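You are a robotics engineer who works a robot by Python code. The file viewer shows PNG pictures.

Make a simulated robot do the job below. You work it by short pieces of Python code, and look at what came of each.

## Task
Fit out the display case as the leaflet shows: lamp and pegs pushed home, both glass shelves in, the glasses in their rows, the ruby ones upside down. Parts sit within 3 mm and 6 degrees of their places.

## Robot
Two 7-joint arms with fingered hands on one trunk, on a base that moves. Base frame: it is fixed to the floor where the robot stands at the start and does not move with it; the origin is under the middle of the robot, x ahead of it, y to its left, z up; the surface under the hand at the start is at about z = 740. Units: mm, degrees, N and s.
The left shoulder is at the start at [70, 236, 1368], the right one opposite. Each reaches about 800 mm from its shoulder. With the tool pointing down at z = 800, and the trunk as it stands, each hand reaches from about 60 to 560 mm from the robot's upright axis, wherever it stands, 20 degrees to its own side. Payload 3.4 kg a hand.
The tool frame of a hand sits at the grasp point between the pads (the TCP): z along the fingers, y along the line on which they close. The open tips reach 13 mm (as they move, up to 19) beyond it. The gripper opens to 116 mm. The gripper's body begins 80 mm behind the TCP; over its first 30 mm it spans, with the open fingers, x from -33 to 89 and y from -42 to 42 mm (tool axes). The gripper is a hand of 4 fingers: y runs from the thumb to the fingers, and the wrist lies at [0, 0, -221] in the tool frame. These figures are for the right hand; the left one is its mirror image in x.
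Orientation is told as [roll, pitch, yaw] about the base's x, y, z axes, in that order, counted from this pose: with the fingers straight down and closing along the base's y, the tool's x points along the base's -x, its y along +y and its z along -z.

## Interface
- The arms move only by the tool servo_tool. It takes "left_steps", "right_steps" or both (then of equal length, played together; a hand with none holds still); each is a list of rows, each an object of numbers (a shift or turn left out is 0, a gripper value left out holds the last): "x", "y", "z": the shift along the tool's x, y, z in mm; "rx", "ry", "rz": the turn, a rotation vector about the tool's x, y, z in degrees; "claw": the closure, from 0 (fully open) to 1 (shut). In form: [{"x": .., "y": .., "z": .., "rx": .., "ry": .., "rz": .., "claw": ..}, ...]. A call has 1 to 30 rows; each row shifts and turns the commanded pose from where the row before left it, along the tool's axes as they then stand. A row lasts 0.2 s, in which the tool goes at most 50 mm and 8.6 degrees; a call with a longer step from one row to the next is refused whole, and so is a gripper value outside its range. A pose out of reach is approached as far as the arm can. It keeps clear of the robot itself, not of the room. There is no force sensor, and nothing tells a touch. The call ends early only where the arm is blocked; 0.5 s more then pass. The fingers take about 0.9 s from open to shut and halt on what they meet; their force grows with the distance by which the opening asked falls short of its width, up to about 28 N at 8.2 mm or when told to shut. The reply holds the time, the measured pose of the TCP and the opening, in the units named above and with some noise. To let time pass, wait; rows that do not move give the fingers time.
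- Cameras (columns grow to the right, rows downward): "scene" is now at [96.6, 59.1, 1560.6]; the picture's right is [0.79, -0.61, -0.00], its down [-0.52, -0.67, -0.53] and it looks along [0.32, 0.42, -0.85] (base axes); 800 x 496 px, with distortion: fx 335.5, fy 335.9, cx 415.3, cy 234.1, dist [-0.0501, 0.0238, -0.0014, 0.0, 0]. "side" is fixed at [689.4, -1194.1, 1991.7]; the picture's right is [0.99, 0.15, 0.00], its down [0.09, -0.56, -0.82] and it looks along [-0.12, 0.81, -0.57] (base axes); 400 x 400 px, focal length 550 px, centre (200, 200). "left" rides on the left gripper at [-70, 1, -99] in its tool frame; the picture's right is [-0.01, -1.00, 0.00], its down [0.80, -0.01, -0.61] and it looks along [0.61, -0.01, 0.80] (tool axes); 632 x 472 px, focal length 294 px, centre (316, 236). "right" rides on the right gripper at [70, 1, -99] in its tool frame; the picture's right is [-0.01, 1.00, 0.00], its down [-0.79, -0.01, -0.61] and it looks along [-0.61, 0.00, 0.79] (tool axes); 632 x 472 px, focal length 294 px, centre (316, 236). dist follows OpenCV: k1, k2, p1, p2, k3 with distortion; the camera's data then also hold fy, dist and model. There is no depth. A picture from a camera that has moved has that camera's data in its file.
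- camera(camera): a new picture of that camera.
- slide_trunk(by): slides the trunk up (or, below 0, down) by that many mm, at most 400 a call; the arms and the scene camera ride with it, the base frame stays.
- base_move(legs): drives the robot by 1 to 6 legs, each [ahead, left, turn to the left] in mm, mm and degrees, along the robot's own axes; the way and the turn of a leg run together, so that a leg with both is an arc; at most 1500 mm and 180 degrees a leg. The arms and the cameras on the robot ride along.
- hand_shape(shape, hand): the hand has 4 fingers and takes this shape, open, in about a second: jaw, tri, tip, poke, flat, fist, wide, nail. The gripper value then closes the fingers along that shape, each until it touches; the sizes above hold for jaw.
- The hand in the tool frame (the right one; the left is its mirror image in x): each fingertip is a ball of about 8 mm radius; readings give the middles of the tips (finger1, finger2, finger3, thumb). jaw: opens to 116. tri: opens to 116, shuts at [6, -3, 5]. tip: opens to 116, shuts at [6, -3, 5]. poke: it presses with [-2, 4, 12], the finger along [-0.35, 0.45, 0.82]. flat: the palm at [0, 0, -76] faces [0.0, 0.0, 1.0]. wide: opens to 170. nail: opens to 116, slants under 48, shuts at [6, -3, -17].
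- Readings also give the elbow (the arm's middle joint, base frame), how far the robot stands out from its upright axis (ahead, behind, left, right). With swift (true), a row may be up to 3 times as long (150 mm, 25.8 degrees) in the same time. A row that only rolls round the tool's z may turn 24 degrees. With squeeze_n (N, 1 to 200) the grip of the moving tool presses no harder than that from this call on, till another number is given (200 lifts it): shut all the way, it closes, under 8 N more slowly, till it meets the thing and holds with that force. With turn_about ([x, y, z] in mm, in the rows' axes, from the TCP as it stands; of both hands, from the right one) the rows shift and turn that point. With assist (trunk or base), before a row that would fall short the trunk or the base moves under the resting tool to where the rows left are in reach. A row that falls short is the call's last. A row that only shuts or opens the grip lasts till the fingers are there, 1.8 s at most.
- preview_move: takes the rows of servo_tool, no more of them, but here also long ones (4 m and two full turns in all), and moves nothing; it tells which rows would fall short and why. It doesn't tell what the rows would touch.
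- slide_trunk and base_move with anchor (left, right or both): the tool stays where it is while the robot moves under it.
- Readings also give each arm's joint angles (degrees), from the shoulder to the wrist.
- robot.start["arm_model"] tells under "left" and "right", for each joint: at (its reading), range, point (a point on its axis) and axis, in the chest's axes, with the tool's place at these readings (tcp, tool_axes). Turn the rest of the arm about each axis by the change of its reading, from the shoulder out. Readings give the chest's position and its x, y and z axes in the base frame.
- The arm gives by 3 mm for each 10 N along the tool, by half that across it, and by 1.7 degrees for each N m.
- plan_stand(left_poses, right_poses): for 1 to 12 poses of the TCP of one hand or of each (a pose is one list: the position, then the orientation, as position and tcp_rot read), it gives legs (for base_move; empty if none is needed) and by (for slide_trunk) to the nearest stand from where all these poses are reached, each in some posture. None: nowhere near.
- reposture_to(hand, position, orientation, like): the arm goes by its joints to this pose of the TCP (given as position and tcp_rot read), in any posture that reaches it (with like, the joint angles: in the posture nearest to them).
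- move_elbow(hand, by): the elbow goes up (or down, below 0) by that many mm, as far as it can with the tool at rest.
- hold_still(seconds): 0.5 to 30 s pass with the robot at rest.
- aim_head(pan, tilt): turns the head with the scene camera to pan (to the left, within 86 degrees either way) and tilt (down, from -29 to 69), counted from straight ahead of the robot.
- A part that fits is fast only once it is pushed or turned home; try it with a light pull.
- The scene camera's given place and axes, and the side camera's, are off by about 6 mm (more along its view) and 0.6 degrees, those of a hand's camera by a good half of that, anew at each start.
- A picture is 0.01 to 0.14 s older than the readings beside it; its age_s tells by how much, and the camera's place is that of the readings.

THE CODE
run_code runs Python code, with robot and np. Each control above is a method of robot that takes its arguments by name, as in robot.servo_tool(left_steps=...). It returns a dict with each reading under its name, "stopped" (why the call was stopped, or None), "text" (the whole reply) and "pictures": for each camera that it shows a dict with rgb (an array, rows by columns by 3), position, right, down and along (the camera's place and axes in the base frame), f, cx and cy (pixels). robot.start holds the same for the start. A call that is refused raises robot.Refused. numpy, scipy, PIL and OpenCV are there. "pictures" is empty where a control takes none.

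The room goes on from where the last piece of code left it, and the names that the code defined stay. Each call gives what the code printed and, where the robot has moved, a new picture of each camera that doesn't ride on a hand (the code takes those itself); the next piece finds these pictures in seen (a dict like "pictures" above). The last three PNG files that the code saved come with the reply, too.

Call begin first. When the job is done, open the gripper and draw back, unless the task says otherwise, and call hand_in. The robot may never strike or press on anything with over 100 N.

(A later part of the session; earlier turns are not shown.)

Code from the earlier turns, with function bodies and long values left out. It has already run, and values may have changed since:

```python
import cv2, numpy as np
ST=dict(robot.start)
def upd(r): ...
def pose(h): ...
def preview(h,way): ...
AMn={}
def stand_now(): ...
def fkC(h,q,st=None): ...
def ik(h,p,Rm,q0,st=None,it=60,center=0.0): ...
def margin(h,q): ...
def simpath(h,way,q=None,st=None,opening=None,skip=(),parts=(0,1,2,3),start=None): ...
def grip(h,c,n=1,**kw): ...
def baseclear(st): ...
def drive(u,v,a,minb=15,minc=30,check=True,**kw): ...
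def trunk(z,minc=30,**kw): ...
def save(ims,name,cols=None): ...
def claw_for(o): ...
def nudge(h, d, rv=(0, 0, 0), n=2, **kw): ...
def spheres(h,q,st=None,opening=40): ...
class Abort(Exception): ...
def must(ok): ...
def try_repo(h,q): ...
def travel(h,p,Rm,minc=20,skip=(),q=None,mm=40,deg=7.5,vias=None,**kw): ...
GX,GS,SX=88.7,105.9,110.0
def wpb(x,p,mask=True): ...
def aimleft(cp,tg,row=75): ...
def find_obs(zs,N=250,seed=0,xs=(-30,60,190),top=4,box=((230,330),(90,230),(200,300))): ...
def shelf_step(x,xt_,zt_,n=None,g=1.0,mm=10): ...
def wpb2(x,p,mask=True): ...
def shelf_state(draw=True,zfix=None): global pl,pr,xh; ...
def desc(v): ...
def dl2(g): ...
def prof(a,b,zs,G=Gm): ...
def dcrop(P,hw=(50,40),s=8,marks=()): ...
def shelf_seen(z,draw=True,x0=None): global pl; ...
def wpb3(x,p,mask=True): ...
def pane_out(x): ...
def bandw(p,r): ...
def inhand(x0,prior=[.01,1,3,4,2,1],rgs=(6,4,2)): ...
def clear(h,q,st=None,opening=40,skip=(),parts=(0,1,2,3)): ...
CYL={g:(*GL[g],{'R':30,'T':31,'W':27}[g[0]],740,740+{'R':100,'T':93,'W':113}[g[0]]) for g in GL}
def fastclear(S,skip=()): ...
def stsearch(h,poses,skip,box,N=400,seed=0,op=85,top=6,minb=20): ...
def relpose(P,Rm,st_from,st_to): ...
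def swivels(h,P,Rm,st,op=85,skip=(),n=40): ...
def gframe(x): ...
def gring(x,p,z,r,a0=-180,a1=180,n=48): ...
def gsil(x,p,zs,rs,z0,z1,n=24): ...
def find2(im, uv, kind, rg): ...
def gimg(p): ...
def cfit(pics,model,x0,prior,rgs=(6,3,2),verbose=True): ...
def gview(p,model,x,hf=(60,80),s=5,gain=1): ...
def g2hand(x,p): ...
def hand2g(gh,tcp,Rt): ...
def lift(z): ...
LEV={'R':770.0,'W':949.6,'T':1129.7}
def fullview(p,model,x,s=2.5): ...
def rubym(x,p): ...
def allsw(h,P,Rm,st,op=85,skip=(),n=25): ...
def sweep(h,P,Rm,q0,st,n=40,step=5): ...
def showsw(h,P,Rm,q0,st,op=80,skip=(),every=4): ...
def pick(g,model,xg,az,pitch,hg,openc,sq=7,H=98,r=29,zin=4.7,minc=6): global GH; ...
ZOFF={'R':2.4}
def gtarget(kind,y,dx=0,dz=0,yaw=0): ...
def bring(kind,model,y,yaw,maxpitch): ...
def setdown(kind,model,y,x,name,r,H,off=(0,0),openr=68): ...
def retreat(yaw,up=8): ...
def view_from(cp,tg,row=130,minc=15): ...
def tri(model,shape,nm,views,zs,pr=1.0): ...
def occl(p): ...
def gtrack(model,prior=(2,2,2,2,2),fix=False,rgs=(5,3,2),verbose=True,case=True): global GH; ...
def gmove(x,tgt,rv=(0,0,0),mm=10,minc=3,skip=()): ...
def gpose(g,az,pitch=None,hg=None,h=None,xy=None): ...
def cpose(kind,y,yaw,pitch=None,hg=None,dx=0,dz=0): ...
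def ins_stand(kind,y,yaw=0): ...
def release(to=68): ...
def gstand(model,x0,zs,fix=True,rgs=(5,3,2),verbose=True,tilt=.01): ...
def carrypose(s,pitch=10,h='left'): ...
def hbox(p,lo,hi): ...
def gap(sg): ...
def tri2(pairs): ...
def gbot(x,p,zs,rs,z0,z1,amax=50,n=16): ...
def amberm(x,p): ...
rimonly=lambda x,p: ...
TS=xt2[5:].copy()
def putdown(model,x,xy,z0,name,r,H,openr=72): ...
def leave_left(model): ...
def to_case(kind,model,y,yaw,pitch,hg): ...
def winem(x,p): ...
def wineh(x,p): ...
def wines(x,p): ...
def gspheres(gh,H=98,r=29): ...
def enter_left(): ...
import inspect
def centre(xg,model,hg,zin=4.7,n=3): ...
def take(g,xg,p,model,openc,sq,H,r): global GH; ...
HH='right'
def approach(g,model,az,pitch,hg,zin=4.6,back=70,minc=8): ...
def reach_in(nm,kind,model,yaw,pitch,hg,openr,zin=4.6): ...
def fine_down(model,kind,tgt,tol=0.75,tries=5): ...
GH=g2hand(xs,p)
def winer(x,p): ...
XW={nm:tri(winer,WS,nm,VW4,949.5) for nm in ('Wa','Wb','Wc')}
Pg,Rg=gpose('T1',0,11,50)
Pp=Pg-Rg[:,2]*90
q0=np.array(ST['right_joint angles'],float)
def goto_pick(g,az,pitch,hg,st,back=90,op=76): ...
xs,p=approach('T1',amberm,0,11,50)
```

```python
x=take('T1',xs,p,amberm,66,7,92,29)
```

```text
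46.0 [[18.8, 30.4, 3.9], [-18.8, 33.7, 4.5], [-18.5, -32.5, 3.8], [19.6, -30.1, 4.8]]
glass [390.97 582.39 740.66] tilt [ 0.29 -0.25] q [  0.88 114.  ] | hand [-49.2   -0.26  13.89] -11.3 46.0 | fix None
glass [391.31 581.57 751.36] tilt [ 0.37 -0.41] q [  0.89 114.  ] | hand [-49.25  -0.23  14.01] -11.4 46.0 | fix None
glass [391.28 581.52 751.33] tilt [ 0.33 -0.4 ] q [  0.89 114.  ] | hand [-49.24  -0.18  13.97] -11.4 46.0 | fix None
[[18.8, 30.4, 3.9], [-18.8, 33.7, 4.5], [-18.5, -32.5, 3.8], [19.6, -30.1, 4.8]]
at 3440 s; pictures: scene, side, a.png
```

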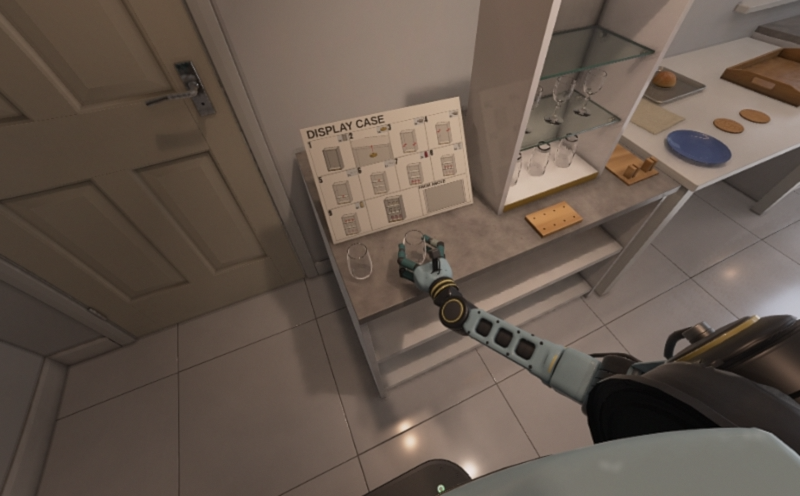

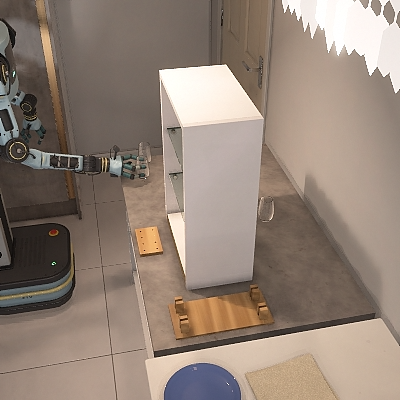

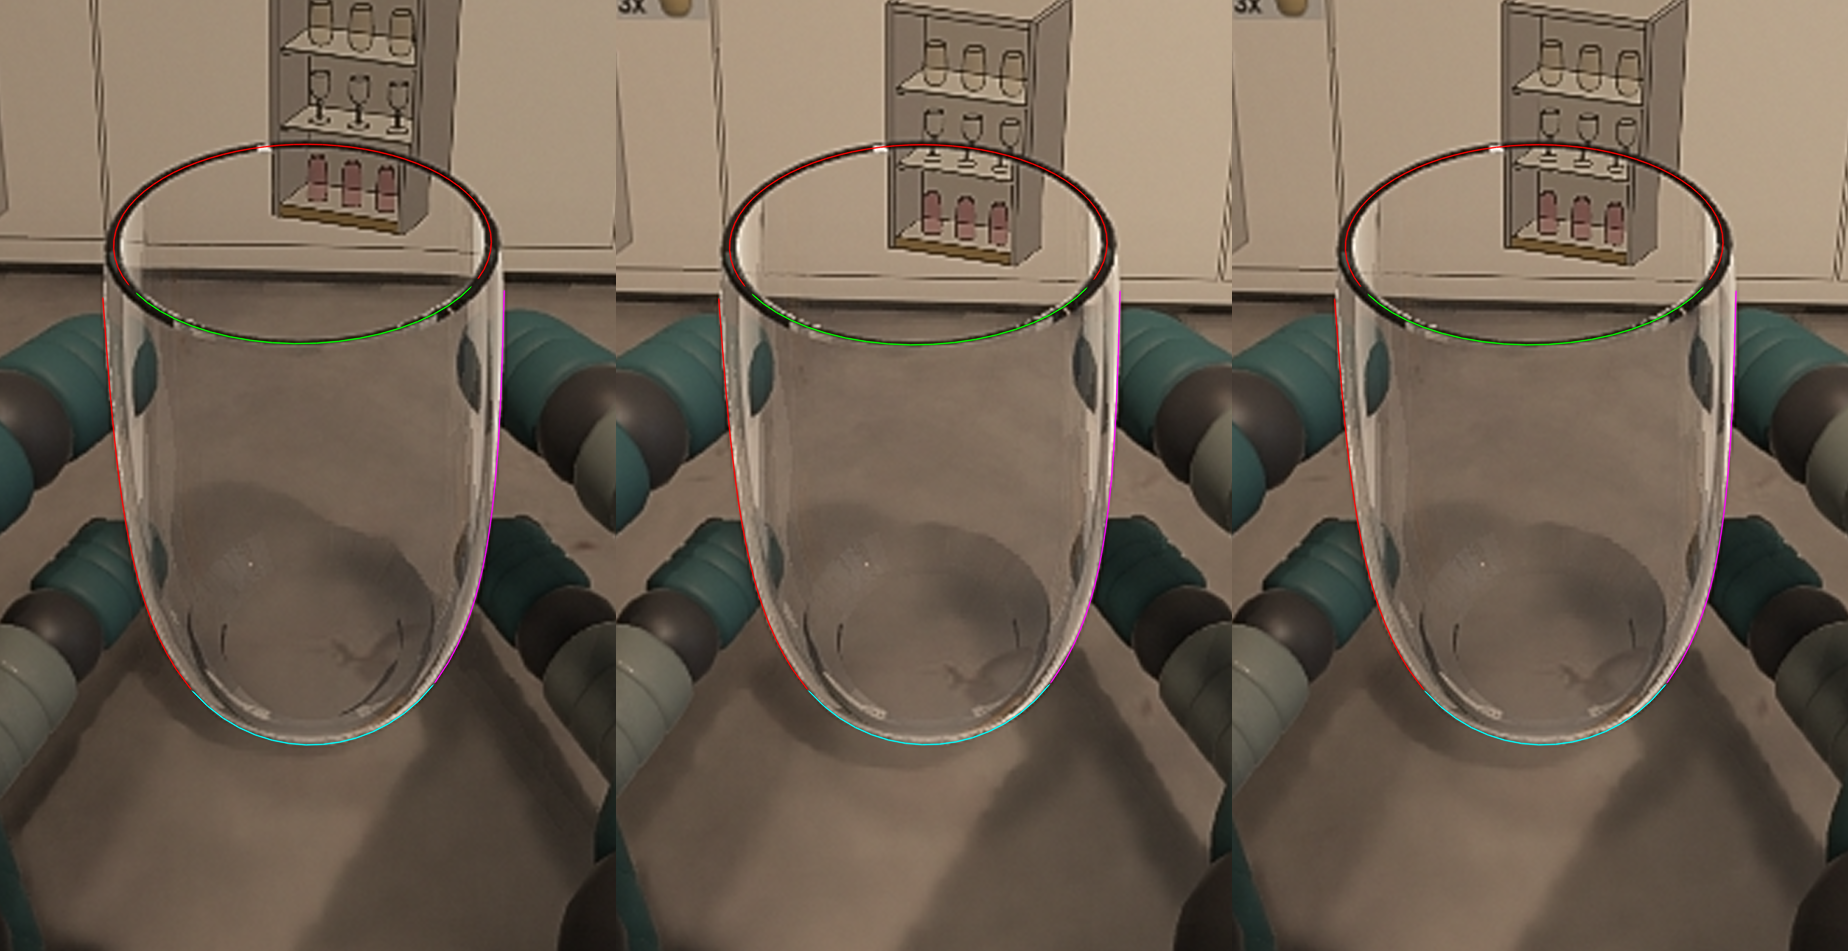

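```python
for y,yaw in((-GS,-6),(0,0)):
    stI=ins_stand('T',y,yaw); q=np.array([0,30,-30,100,90,40,30.])
    for dx,dz in((-180,25),(-137,11),(-46,8),(0,6),(0,0)):
        P,Rm=cpose('T',y,yaw,11,50,dx,dz); q,ok=ik('right',P,Rm,q,stI)
        print(y,dx,dz,ok,np.round(q),round(margin('right',q)),clear('right',q,stI,46,skip=('shelf2',)),clear('right',q,stI,68,parts=(0,1,2)))
S=spheres('right',q,stI,68); print(np.round(S[np.argsort(-(S[:,2]+S[:,3]))][:12]))
```

```text
-105.9 -180 25 True [ -1.  46. -17. 117. 158.  40. -23.] 6 (95.5, 'case_t', 3) (165.2, 'case_t', 2)
-105.9 -137 11 True [  8.  42. -22. 106. 159.  36. -25.] 5 (64.8, 'case_r', 3) (123.8, 'case_t', 2)
-105.9 -46 8 True [ 28.  34. -29.  81. 162.  28. -29.] 2 (21.8, 'case_r', 3) (37.0, 'case_t', 2)
-105.9 0 6 True [ 38.  28. -32.  64. 161.  21. -30.] 3 (8.6, 'case_t', 2) (8.6, 'case_t', 2)
-105.9 0 0 True [ 37.  27. -31.  63. 160.  20. -29.] 4 (14.5, 'case_t', 2) (14.5, 'case_t', 2)
0 -180 25 True [ -1.  55. -21. 117. 159.  35. -16.] 5 (96.5, 'case_t', 3) (167.1, 'case_t', 2)
0 -137 11 True [ 10.  50. -27. 106. 160.  31. -19.] 4 (83.3, 'case_t', 3) (125.6, 'case_t', 2)
0 -46 8 True [ 33.  41. -40.  81. 163.  24. -20.] 1 (38.2, 'case_t', 2) (38.2, 'case_t', 2)
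0 0 6 True [ 42.  34. -44.  65. 163.  18. -21.] 1 (8.5, 'case_t', 2) (8.5, 'case_t', 2)
0 0 0 True [ 41.  33. -43.  64. 161.  17. -21.] 3 (14.7, 'case_t', 2) (14.7, 'case_t', 2)
[[-160.  163. 1433.   66.    0.]
 [-116.  130. 1391.   66.    0.]
 [ -72.   97. 1350.   66.    0.]
 [ -28.   64. 1308.   66.    0.]
 [  16.   31. 1267.   66.    0.]
 [  60.   41. 1260.   58.    1.]
 [ 102.   49. 1254.   58.    1.]
 [ 143.   58. 1248.   52.    1.]
 [ 437.   94. 1278.   17.    2.]
 [ 185.   67. 1242.   52.    1.]
 [ 227.   76. 1235.   52.    1.]
 [ 269.   85. 1229.   52.    1.]]
at 3440 s; pictures: none, as the robot has not moved
```

```python
y,yaw=-GS,-6
for du,dv in((0,0),(0,80),(60,80),(-40,0)):
    stI=np.array(ins_stand('T',y,yaw))+[du,dv,0,0]; stI=tuple(stI); print(stI)
    for q0 in([0,60,-60,100,130,55,10],[-5,20,0,115,0,-35,140]):
        q=np.array(q0,float); L=[]
        for dx,dz in((-180,25),(-137,11),(-90,8),(-46,8),(0,6)):
            P,Rm=cpose('T',y,yaw,11,50,dx,dz); q,ok=ik('right',P,Rm,q,stI); L.append((q,ok))
        print('  ',np.round(L[0][0]),np.round(L[-1][0]),all(l[1] for l in L),min(round(margin('right',l[0])) for l in L))
stI=ins_stand('T',y,yaw); P,Rm=cpose('T',y,yaw,11,50,-180,25); o=showsw('right',P,Rm,[0,60,-60,100,130,55,10],stI,op=46,every=3)
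print(ST['right_joint angles'],AMn['right']['rng'])
```

```text
(np.float64(-230.0), np.float64(316.99772039406355), np.float64(0.0), np.float64(1433.0))
   [ 19.  65. -46. 117. 154.  49.   3.] [ 45.  36. -50.  64. 157.  24.  -8.] True 6
   [ -6.  27.  -4. 117. -12. -35. 129.] [ 34.  20. -16.  64. -10. -19. 126.] True 27
(np.float64(-230.0), np.float64(396.99772039406355), np.float64(0.0), np.float64(1433.0))
   [ 15.  77. -43. 112. 149.  38.  18.] [ 47.  41. -49.  56. 155.  13.  -4.] True 7
   [-10.  39.   4. 112.   0. -27. 129.] [ 38.  31. -24.  57.   7. -11. 123.] True 32
(np.float64(-170.0), np.float64(396.99772039406355), np.float64(0.0), np.float64(1433.0))
   [  6.  90. -44. 123. 141.  47.  33.] [ 35.  53. -46.  78. 156.  21.  -1.] True 8
   [-26.  37.  13. 123.  -2. -25. 131.] [ 21.  37. -15.  78.   3. -18. 127.] True 21
(np.float64(-270.0), np.float64(316.99772039406355), np.float64(0.0), np.float64(1433.0))
   [ 25.  59. -46. 108. 157.  45.  -3.] [ 53.  25. -48.  45. 151.  15.  -7.] True 7
   [  3.  27.  -8. 108. -11. -34. 128.] [ 46.  15. -17.  45. -13. -11. 126.] True 36
    [ 103.   62. -143.  117.  157.   62.   38.] 4 (278.2, 'case_t', 1) [ -14. -153. 1444.]
    [  89.   68. -126.  117.  155.   59.   30.] 9 (281.5, 'case_t', 1) [ -34. -164. 1415.]
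    [  74.   70. -109.  117.  154.   57.   24.] 10 (284.0, 'case_t', 1) [ -49. -168. 1392.]
    [ 59.  71. -91. 117. 154.  55.  19.] 10 (286.1, 'case_t', 1) [ -62. -170. 1373.]
    [ 43.  71. -74. 117. 154.  53.  14.] 10 (288.2, 'case_t', 1) [ -74. -169. 1353.]
    [ 28.  68. -57. 117. 154.  51.   8.] 10 (290.5, 'case_t', 1) [ -87. -165. 1331.]
    [ 14.  63. -40. 117. 154.  47.  -0.] 10 (293.4, 'case_t', 1) [-104. -155. 1302.]
    [  3.  54. -26. 117. 156.  43. -12.] 8 (297.0, 'case_t', 1) [-123. -135. 1265.]
    [ -3.  43. -15. 117. 159.  39. -28.] 5 (300.6, 'case_t', 1) [-142. -101. 1226.]
[2.3, 22.7, -29.5, 74.7, 85.7, 23.8, 33.3] [[ -66.  170.]
 [ -23.  147.]
 [-147.  147.]
 [   2.  144.]
 [-164.  164.]
 [-115.  115.]
 [-172.  172.]]
at 3440 s; pictures: none, as the robot has not moved
```

```python
s0=np.array(stand_now())
cs=[min(clear(h,ST[h+'_joint angles'],tuple(np.r_[s0[:3],zz]),ST[h+'_opening'],skip=('counter',)) for h in ('left','right')) for zz in np.linspace(s0[3],1433,9)]
print(min(cs)); assert min(cs)[0]>25
lift(1433); must(drive(-430,s0[1],0)); must(drive(-430,320,0))
stI=ins_stand('T',-GS,-6); Pp,Rp=cpose('T',-GS,-6,11,50,-180,25); P1,R1_=relpose(Pp,Rp,stI,stand_now())
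upd(robot.move_elbow(hand='right',by=-100)); print(np.round(ST['right_joint angles'])); x,p=gtrack(amberm,case=False)
print(simpath('right',[(P1,R1_)]),preview('right',[(P1,R1_)]))
```

```text
(65.5, 'T2', 3)
chest 1430.4 None
base [-431.84  819.58    0.  ]
base [-420.99  316.51    0.6 ]
[ -3.  11. -12.  76.  62.  12.  41.]
glass [163.69  87.71 941.76] tilt [ 0.45 -0.47] q [  0.88 115.  ] | hand [-49.16  -0.4   14.  ] -11.5 46.1 | fix None
(True, (249.8, 'block', 3), array([  1.67, -22.  ,  22.79, 117.24,  20.15, -38.92,  49.38]), 1.0) every row is in reach
right fingertips at the last pose, as now bent (base frame): [[160.0, 42.0, 1219.0], [154.0, 37.0, 1181.0], [137.0, 101.0, 1181.0], [144.0, 100.0, 1219.0]]
at 3450 s; pictures: scene, side
```

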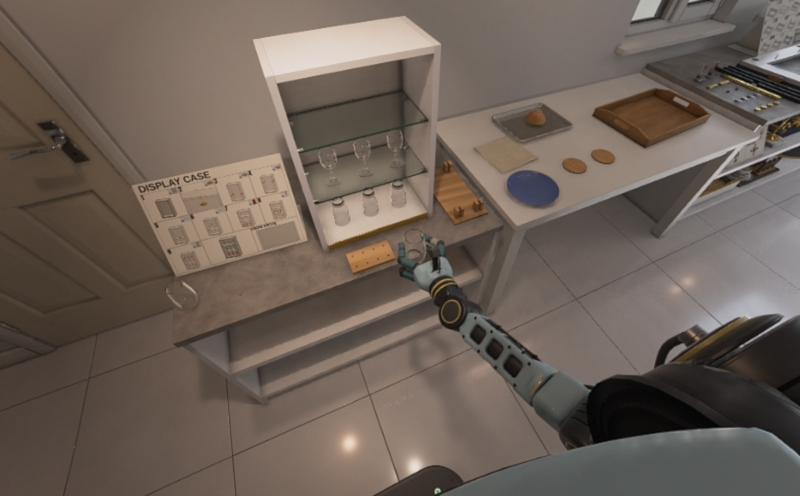

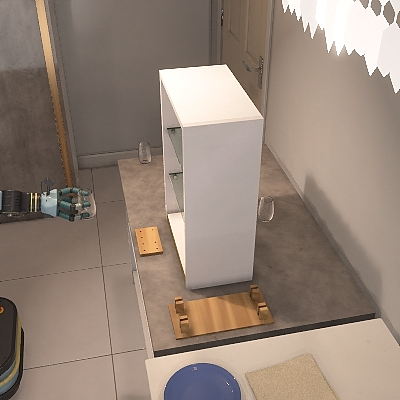

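```python
s=stand_now(); qT,ok=ik('right',P1,R1_,[-6,27,-4,117,-12,-35,129],s); q0=np.array(ST['right_joint angles'],float); print(np.round(qT),ok)
for t in np.linspace(0,1,6):
    P,Rm,_,_=fkC('right',q0+(qT-q0)*t); up=Rm@GH[1]; print(np.round(P),'tilt',round(np.degrees(np.arccos(up[2])),1))
```

```text
[ -6.  27.  -4. 117. -12. -35. 129.] True
[159.  81. 991.] tilt 0.8
[ 169.   93. 1037.] tilt 3.4
[ 172.   93. 1073.] tilt 2.8
[ 172.   79. 1106.] tilt 2.6
[ 170.   50. 1146.] tilt 2.7
[ 162.   13. 1201.] tilt 0.8
at 3450 s; pictures: none, as the robot has not moved
```

```python
for t in (0.4,0.7,1.0):
    r=try_repo('right',q0+(qT-q0)*t); print(r,np.round(ST['right_joint angles'])); x,p=gtrack(amberm,case=False)
    if not r: break
```

```text
True [-4. 17. -8. 92. 40. -6. 69.]
glass [ 177.56   97.25 1023.27] tilt [ 2.91 -0.24] q [  0.86 114.  ] | hand [-49.1   -0.42  13.95] -11.4 46.1 | fix None
True [ -5.  22.  -6. 105.  11. -21. 102.]
glass [ 173.28   67.52 1075.08] tilt [0.66 2.81] q [  0.85 116.  ] | hand [-49.12  -0.33  14.22] -11.5 46.1 | fix None
True [ -5.  35.  -8. 117. -16. -36. 140.]
glass [ 167.87   12.59 1152.09] tilt [ 0.61 -0.78] q [  0.85 114.  ] | hand [-49.13  -0.55  14.14] -11.7 46.0 | fix None
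at 3455 s; pictures: scene, side
```

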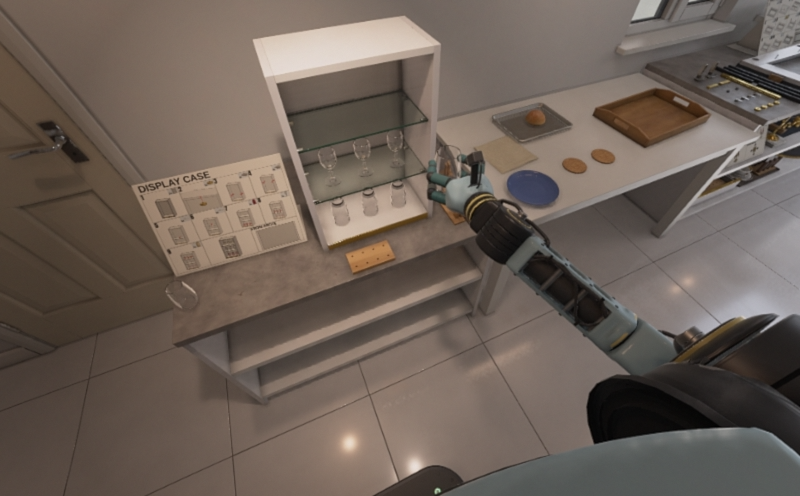

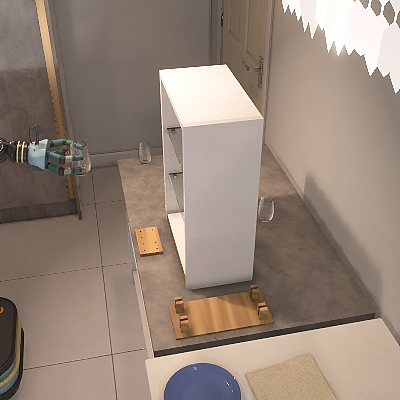

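```python
upd(robot.aim_head(pan=-25,tilt=30))
must(drive(-215,stI[1],0,minc=20))
x,p=gtrack(amberm,fix=True); save([fullview(p,amberm,x)],'a.png')
```

```text
base [-222.75  320.13    0.4 ]
glass [ -79.41  -85.05 1152.6 ] tilt [ 0.68 -0.5 ] q [  0.83 111.  ] | hand [-49.25  -0.67  13.86] -11.3 46.0 | fix (array([-0.8, -1.1, -0.1, -0.1, -0.1,  0.1]), 191, 0.23)
at 3459 s; pictures: scene, side, a.png
```

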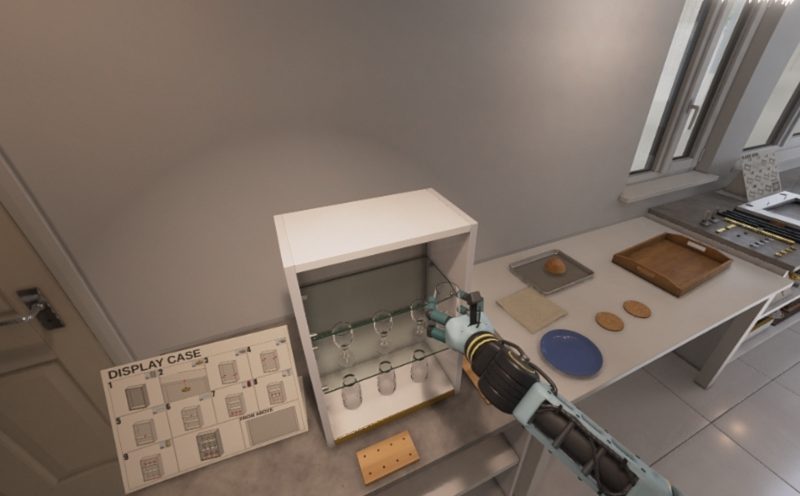

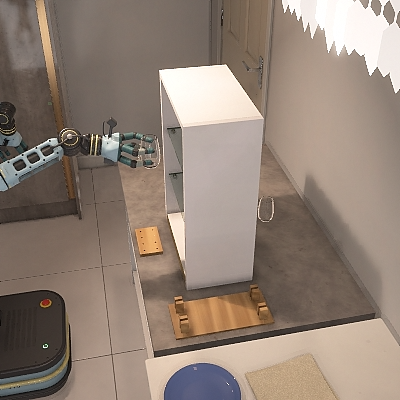

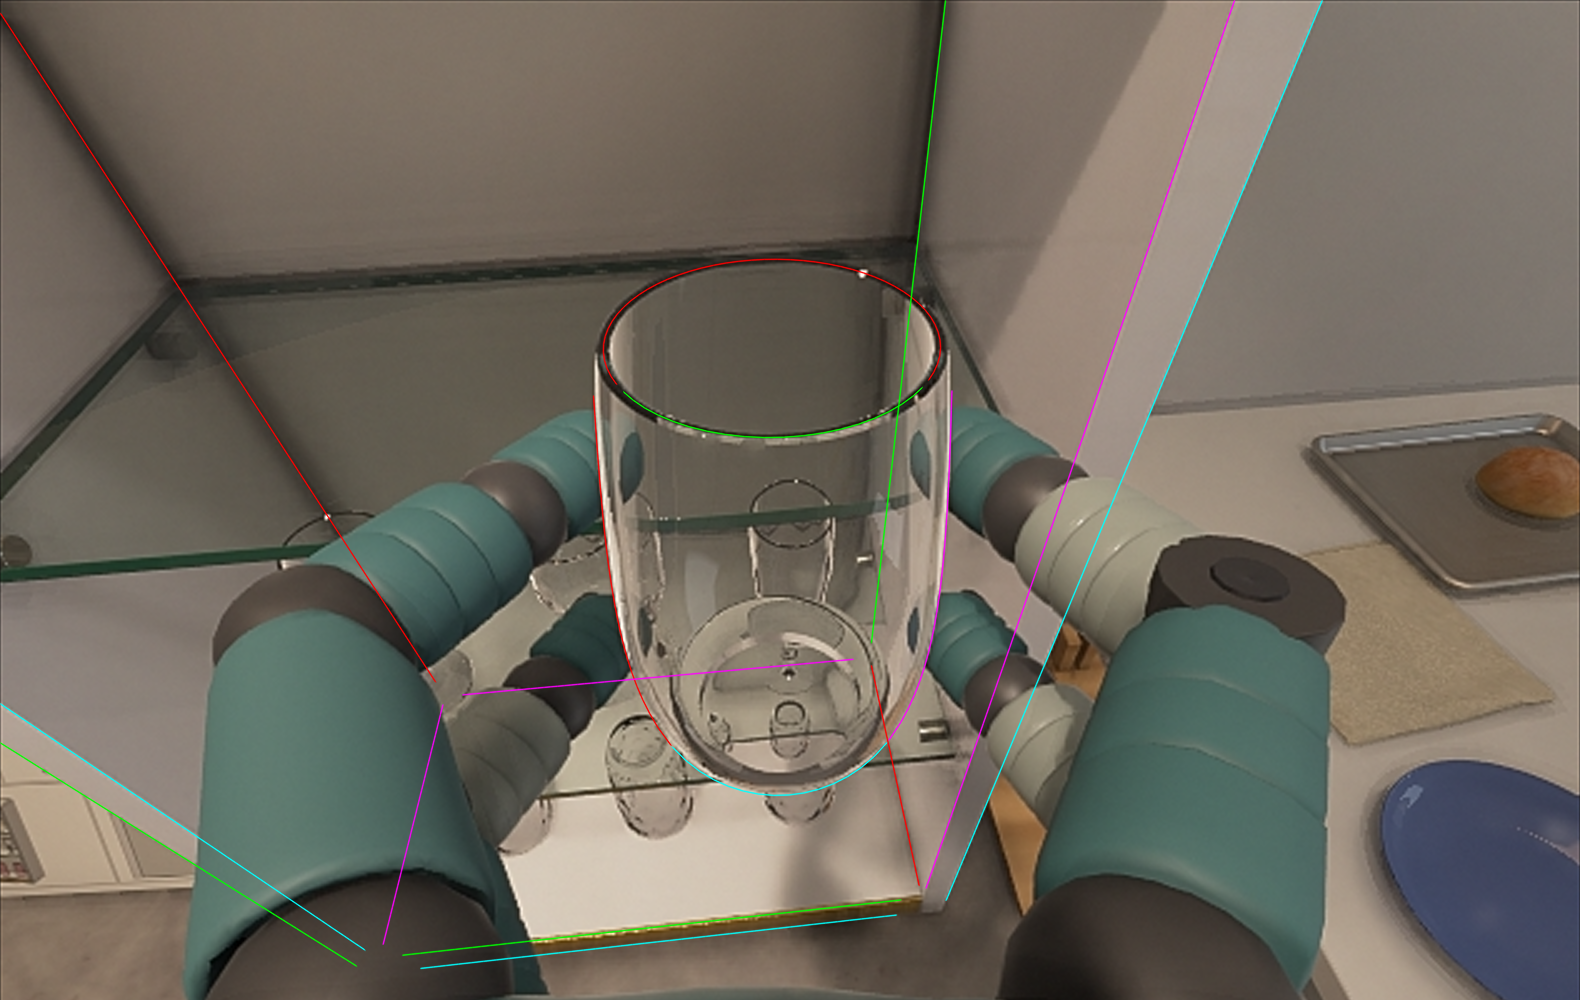

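```python
x=bring('T',amberm,-GS,-6,12); print(x,np.round(ST['right_joint angles']))
```

```text
glass [ -79.57  -85.27 1152.82] tilt [ 0.66 -0.3 ] q [  0.83 110.  ] | hand [-49.26  -0.57  13.74] -11.2 46.0 | fix (array([-0.3, -1.3,  0.1, -0. , -0. ,  0.1]), 184, 0.26)
glass [ -50.87  -91.8  1140.92] tilt [ 0.14 -0.26] q [  0.81 112.  ] | hand [-49.31  -0.57  13.91] -11.3 46.0 | fix (array([-0.3, -1.8,  0.2, -0.1, -0.2,  0.2]), 172, 0.24)
clear (3.8, 'shelf2', 3)
glass [  45.27 -101.76 1136.28] tilt [ 0.06 -0.07] q [  0.84 116.  ] | hand [-49.24  -0.39  13.86] -11.3 46.0 | fix None
clear (9.9, 'case_t', 2)
glass [  87.21 -104.41 1135.3 ] tilt [ 0.12 -0.11] q [  0.86 115.  ] | hand [-49.27  -0.4   13.95] -11.3 46.0 | fix None
[ 531.62   -9.62 1135.3     0.12   -0.11] [ 32.  25. -20.  70. -11. -22. 133.]
at 3467 s; pictures: scene, side, a.png
```

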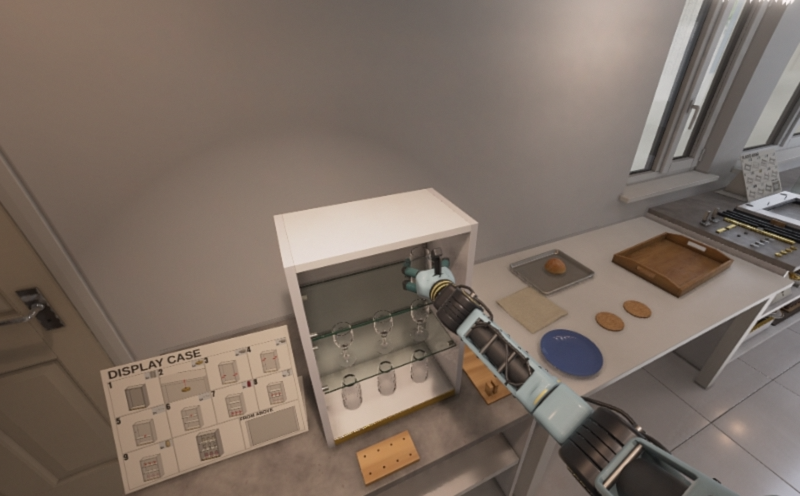

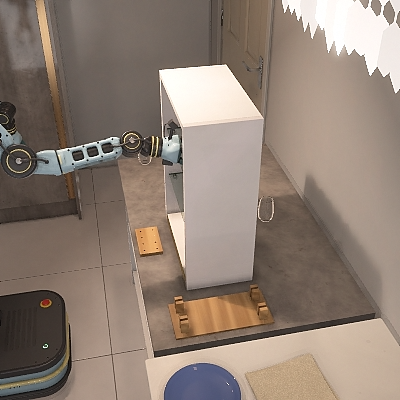

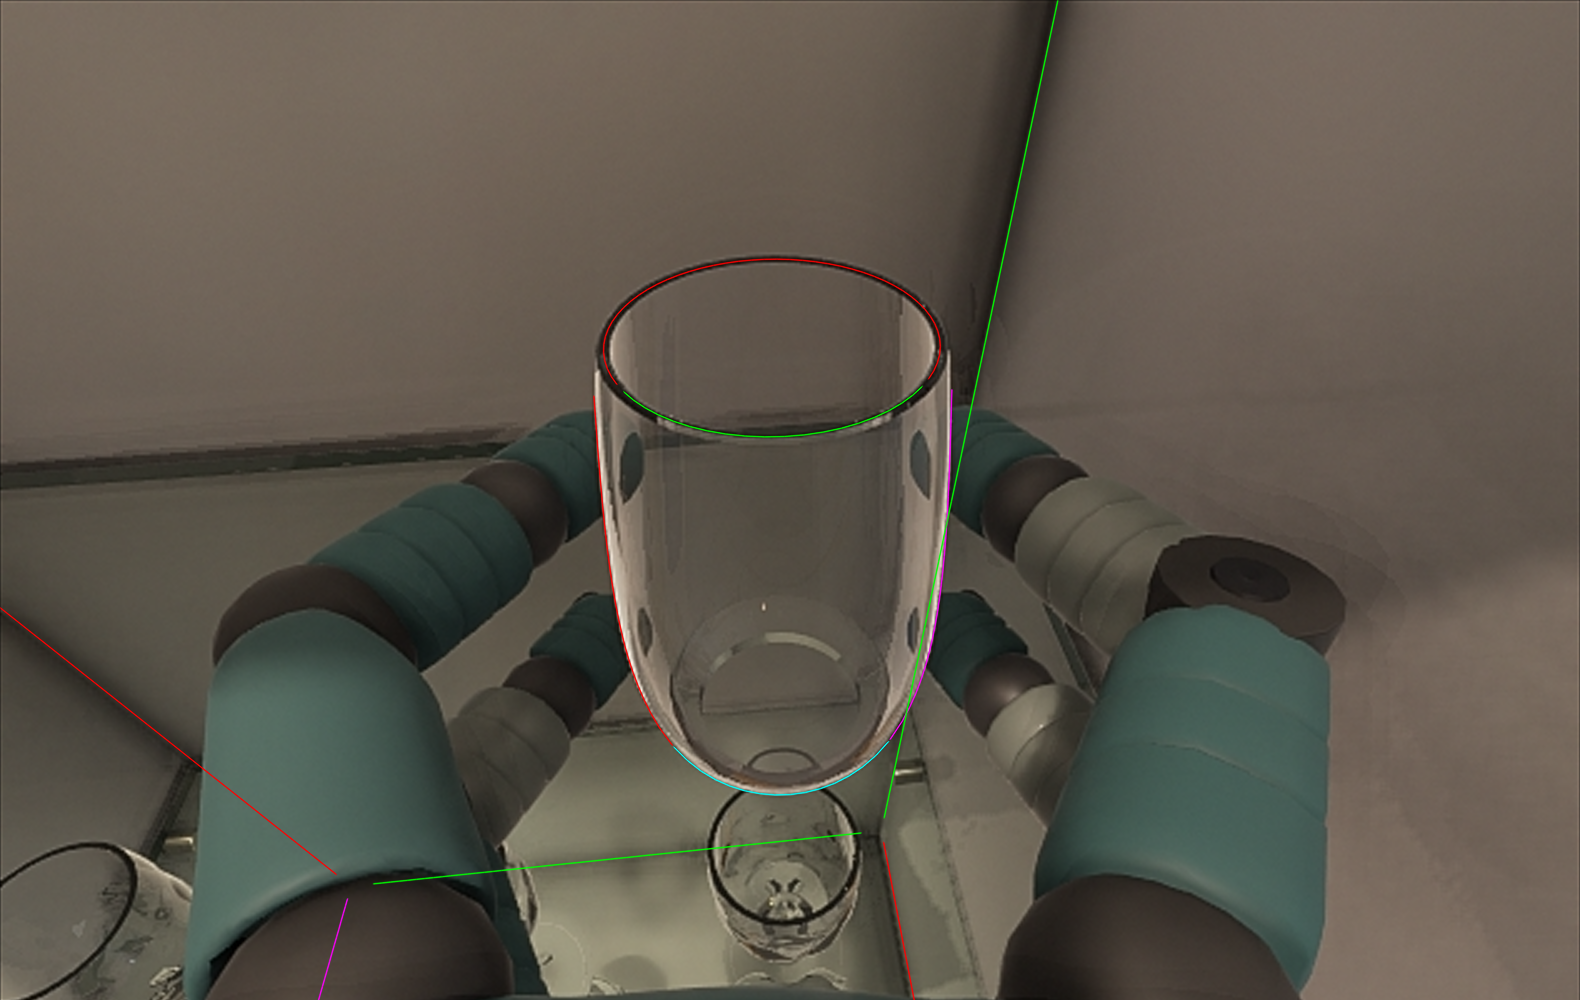

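```python
x,p=fine_down(amberm,'T',(89.3,-104.9),tries=3); save([fullview(p,amberm,x)],'a.png')
```

```text
glass [  89.42 -104.55 1129.93] tilt [ 0.02 -0.36] q [  0.88 115.  ] | hand [-48.95  -0.44  13.93] -11.5 46.0 | fix None
  above [0.4 0.6] 2.8 down [0.1 0.4] -0.3
at 3472 s; pictures: scene, side, a.png
```

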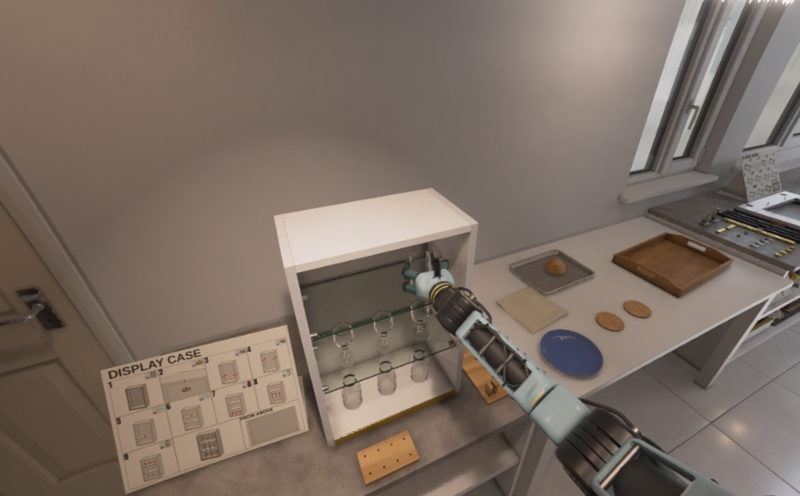

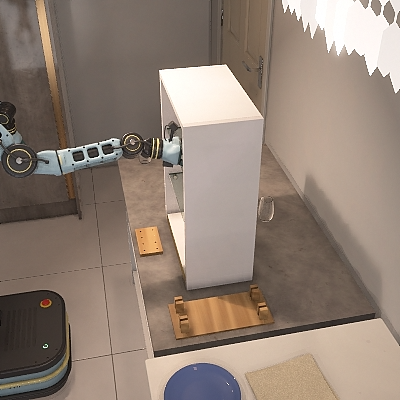

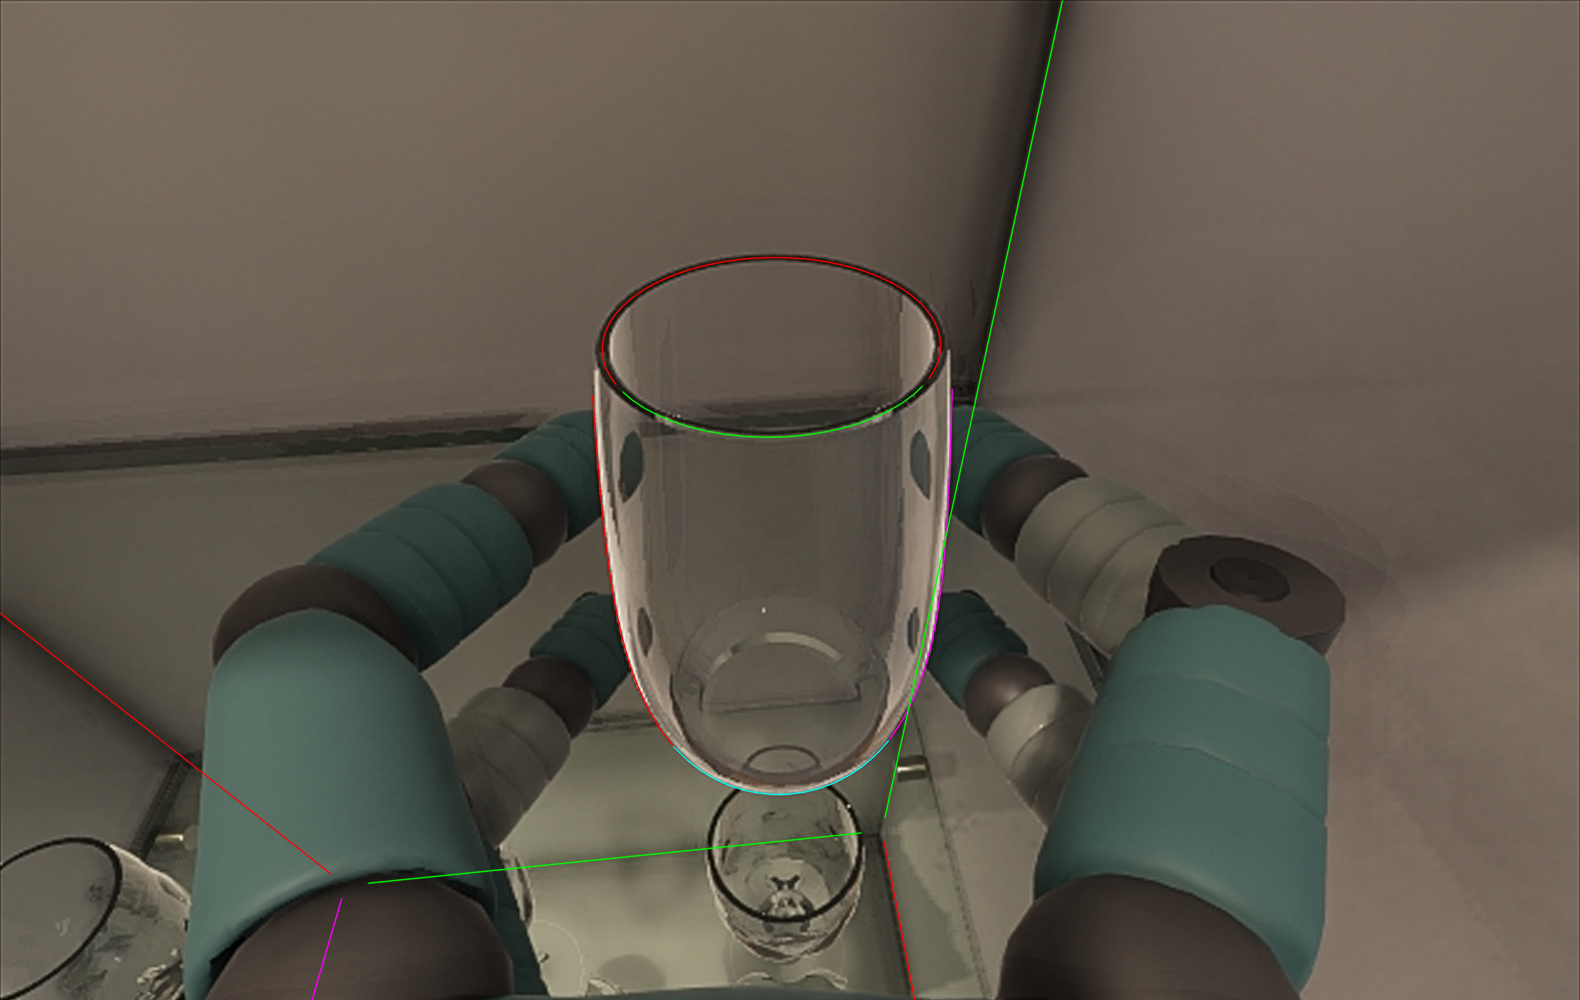

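```python
def finish(model,kind,nm,x,r,H,openr):
    z=x[2]; nudge(HH,[0,0,-1.2],n=2); x,p=gtrack(model,rgs=(3,2))
    if z-x[2]>1.0: 
        z=x[2]; nudge(HH,[0,0,-1.2],n=2); x,p=gtrack(model,rgs=(3,2))
        if z-x[2]>1.0: print('still descending'); raise Abort()
    print('open',release(openr)); xs,p=gstand(model,x,x[2],fix=False); CYL[nm]=(*xs[:2],r,LEV[kind],LEV[kind]+H); save([fullview(p,model,xs)],'a.png'); return xs
xs=finish(amberm,'T','Ta',x,29,92,68)
```

```text
glass [  89.41 -104.53 1129.88] tilt [-0.09 -0.53] q [  0.89 116.  ] | hand [-48.81  -0.4   13.97] -11.6 46.0 | fix None
open 66.8
stands [  88.69 -104.89 1130.62] q [  0.89 132.  ] | fix None cam [ 445.   -4. 1270.]
at 3476 s; pictures: scene, side, a.png
```

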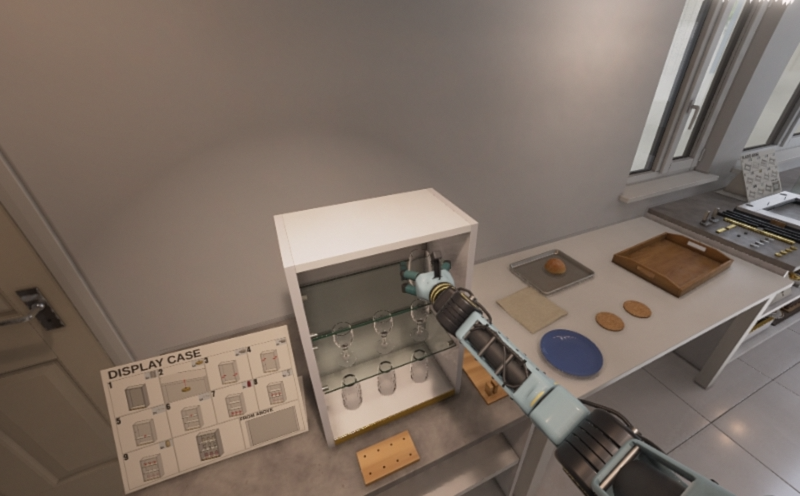

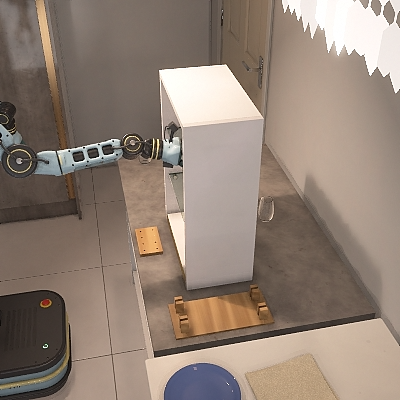

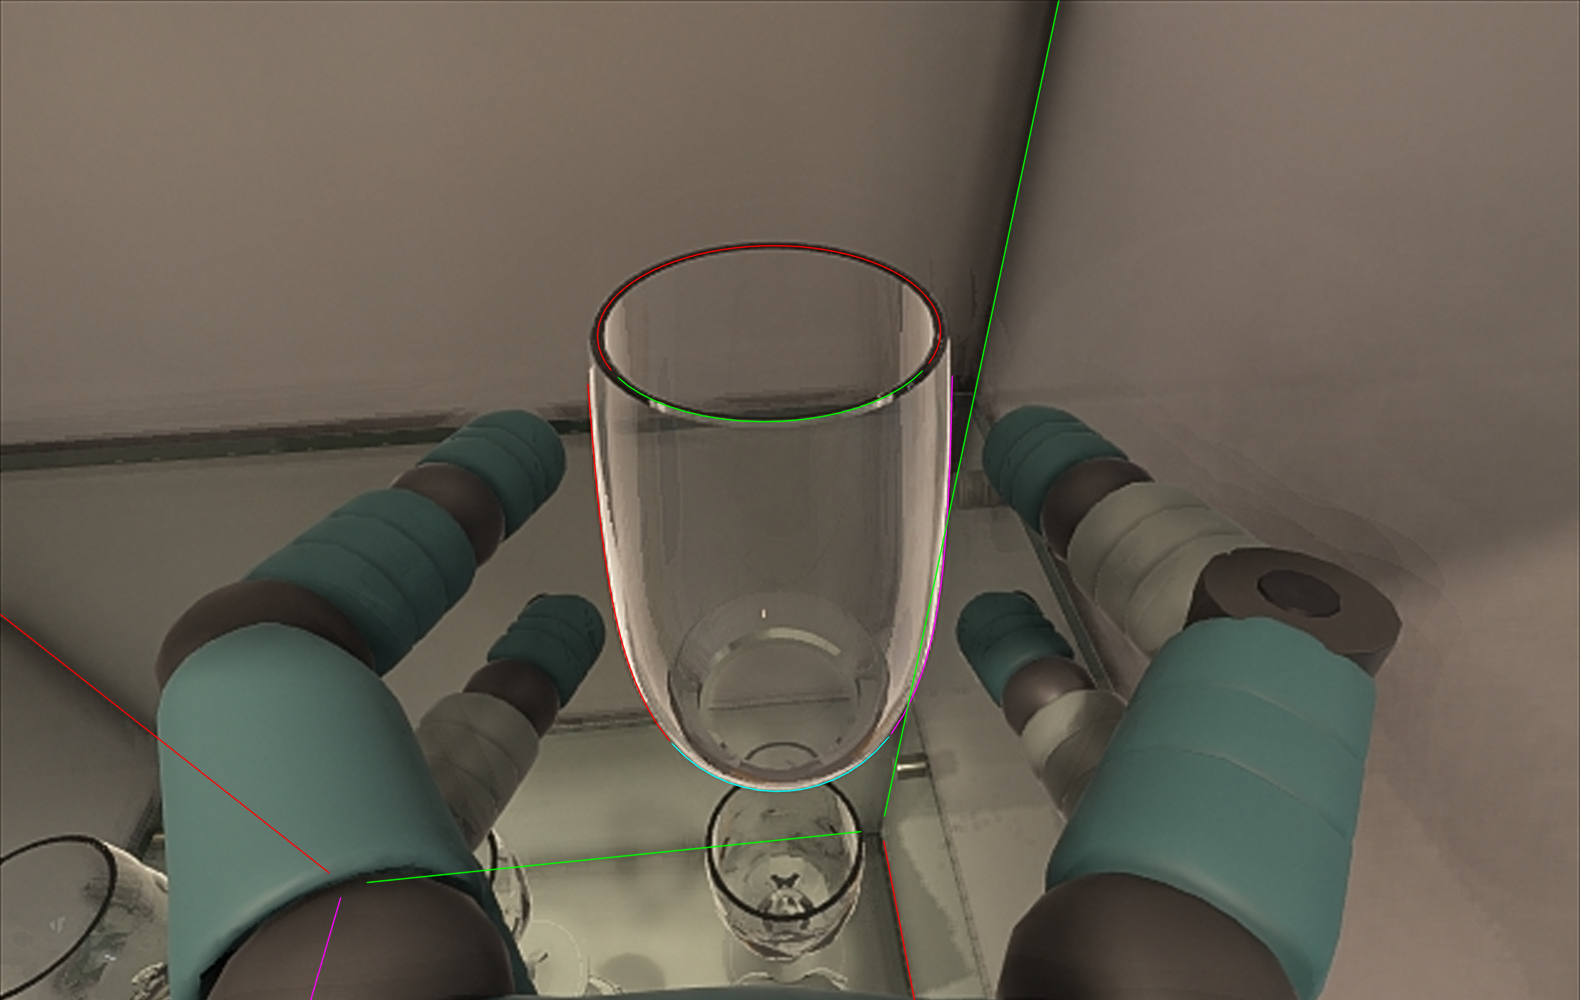

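```python
retreat(-6,up=3); print(np.round(ST['right_joint angles']),pose('right')[0])
q0=np.array(ST['right_joint angles'],float)
for az,st in [(0,(-280,880,0,1050)),(10,(-270,830,10,1050)),(15,(-250,800,15,1050)),(20,(-220,760,20,1050)),(15,(-250,800,15,1080))]:
    Pg,Rg=gpose('T2',az,11,50); Pp=Pg-Rg[:,2]*90
    q,ok=ik('right',Pp,Rg,q0,st); q2,ok2=ik('right',Pg,Rg,q,st)
    print(st,np.round(q),np.round(q2),ok,ok2,round(margin('right',q)),round(margin('right',q2)),clear('right',q2,st,76,parts=(0,1)),clear('right',q2,st,76,skip=('T2','counter')),clear('left',ST['left_joint angles'],st,40),baseclear(st))
```

```text
[  2.  32. -11. 106. -16. -32. 138.] [ 398.73    3.06 1183.3 ]
(-280, 880, 0, 1050) [  5.  16. -24. 110. -30. -40. 136.] [ 21.  10. -24.  85. -30. -31. 138.] True True 34 33 (93.2, 'counter', 1) (93.2, 'leaf0', 3) (80.9, 'cab', 0) (260, 'cab')
(-270, 830, 10, 1050) [ -6.  27. -15. 120. -23. -36. 137.] [ 11.  23. -20.  98. -21. -30. 137.] True True 24 35 (90.6, 'counter', 1) (85.4, 'leaf0', 3) (133.0, 'cab', 2) (280, 'cab')
(-250, 800, 15, 1050) [-16.  31. -10. 126. -23. -34. 139.] [  4.  28. -17. 106. -20. -31. 138.] True True 18 34 (87.5, 'counter', 1) (81.6, 'leaf0', 3) (159.2, 'cab', 2) (263, 'counter')
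(-220, 760, 20, 1050) [-27.  31.  -6. 133. -26. -32. 141.] [ -5.  31. -14. 114. -22. -31. 141.] True True 11 30 (83.2, 'counter', 1) (78.0, 'leaf0', 3) (198.4, 'cab', 2) (227, 'counter')
(-250, 800, 15, 1080) [-17.  27. -10. 122. -28. -29. 141.] [  2.  25. -16. 101. -25. -25. 140.] True True 22 32 (87.5, 'counter', 1) (81.6, 'leaf0', 3) (159.2, 'cab', 2) (263, 'counter')
at 3481 s; pictures: scene, side
```

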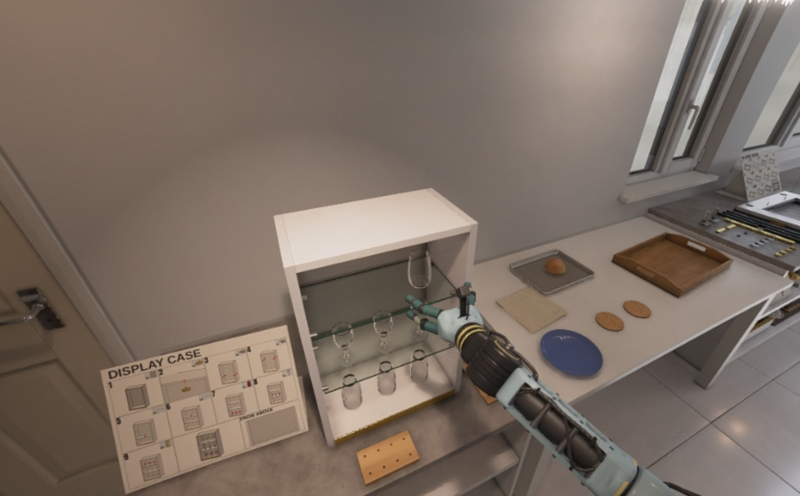

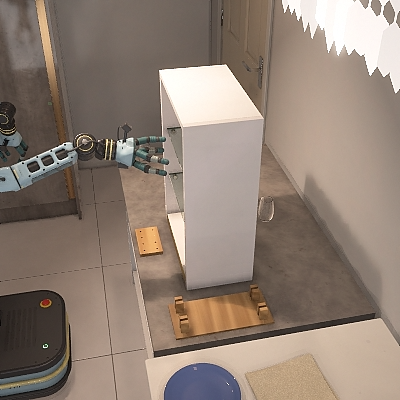

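```python
goto_pick('T2',8,11,50,(-285,835,8,1055))
upd(robot.aim_head(pan=-20,tilt=35))
xs,p=gstand(amberm,np.r_[CYL['T2'][:2],740],740.0,fix=False,verbose=False); print(xs,cfit.q); save([fullview(p,amberm,xs)],'a.png')
```

```text
base [-327.27  323.11   -0.3 ]
[ -1.  23. -18. 115. -24. -37. 136.]
base [-331.13  829.61    8.5 ]
base [-284.18  831.48    7.9 ]
chest 1071.4
[323.19 701.14 825.4 ] [323.49 701.99 808.03]
[416.29 714.19 740.87  -0.     0.  ] (1.0, 131)
at 3498 s; pictures: scene, side, a.png
```

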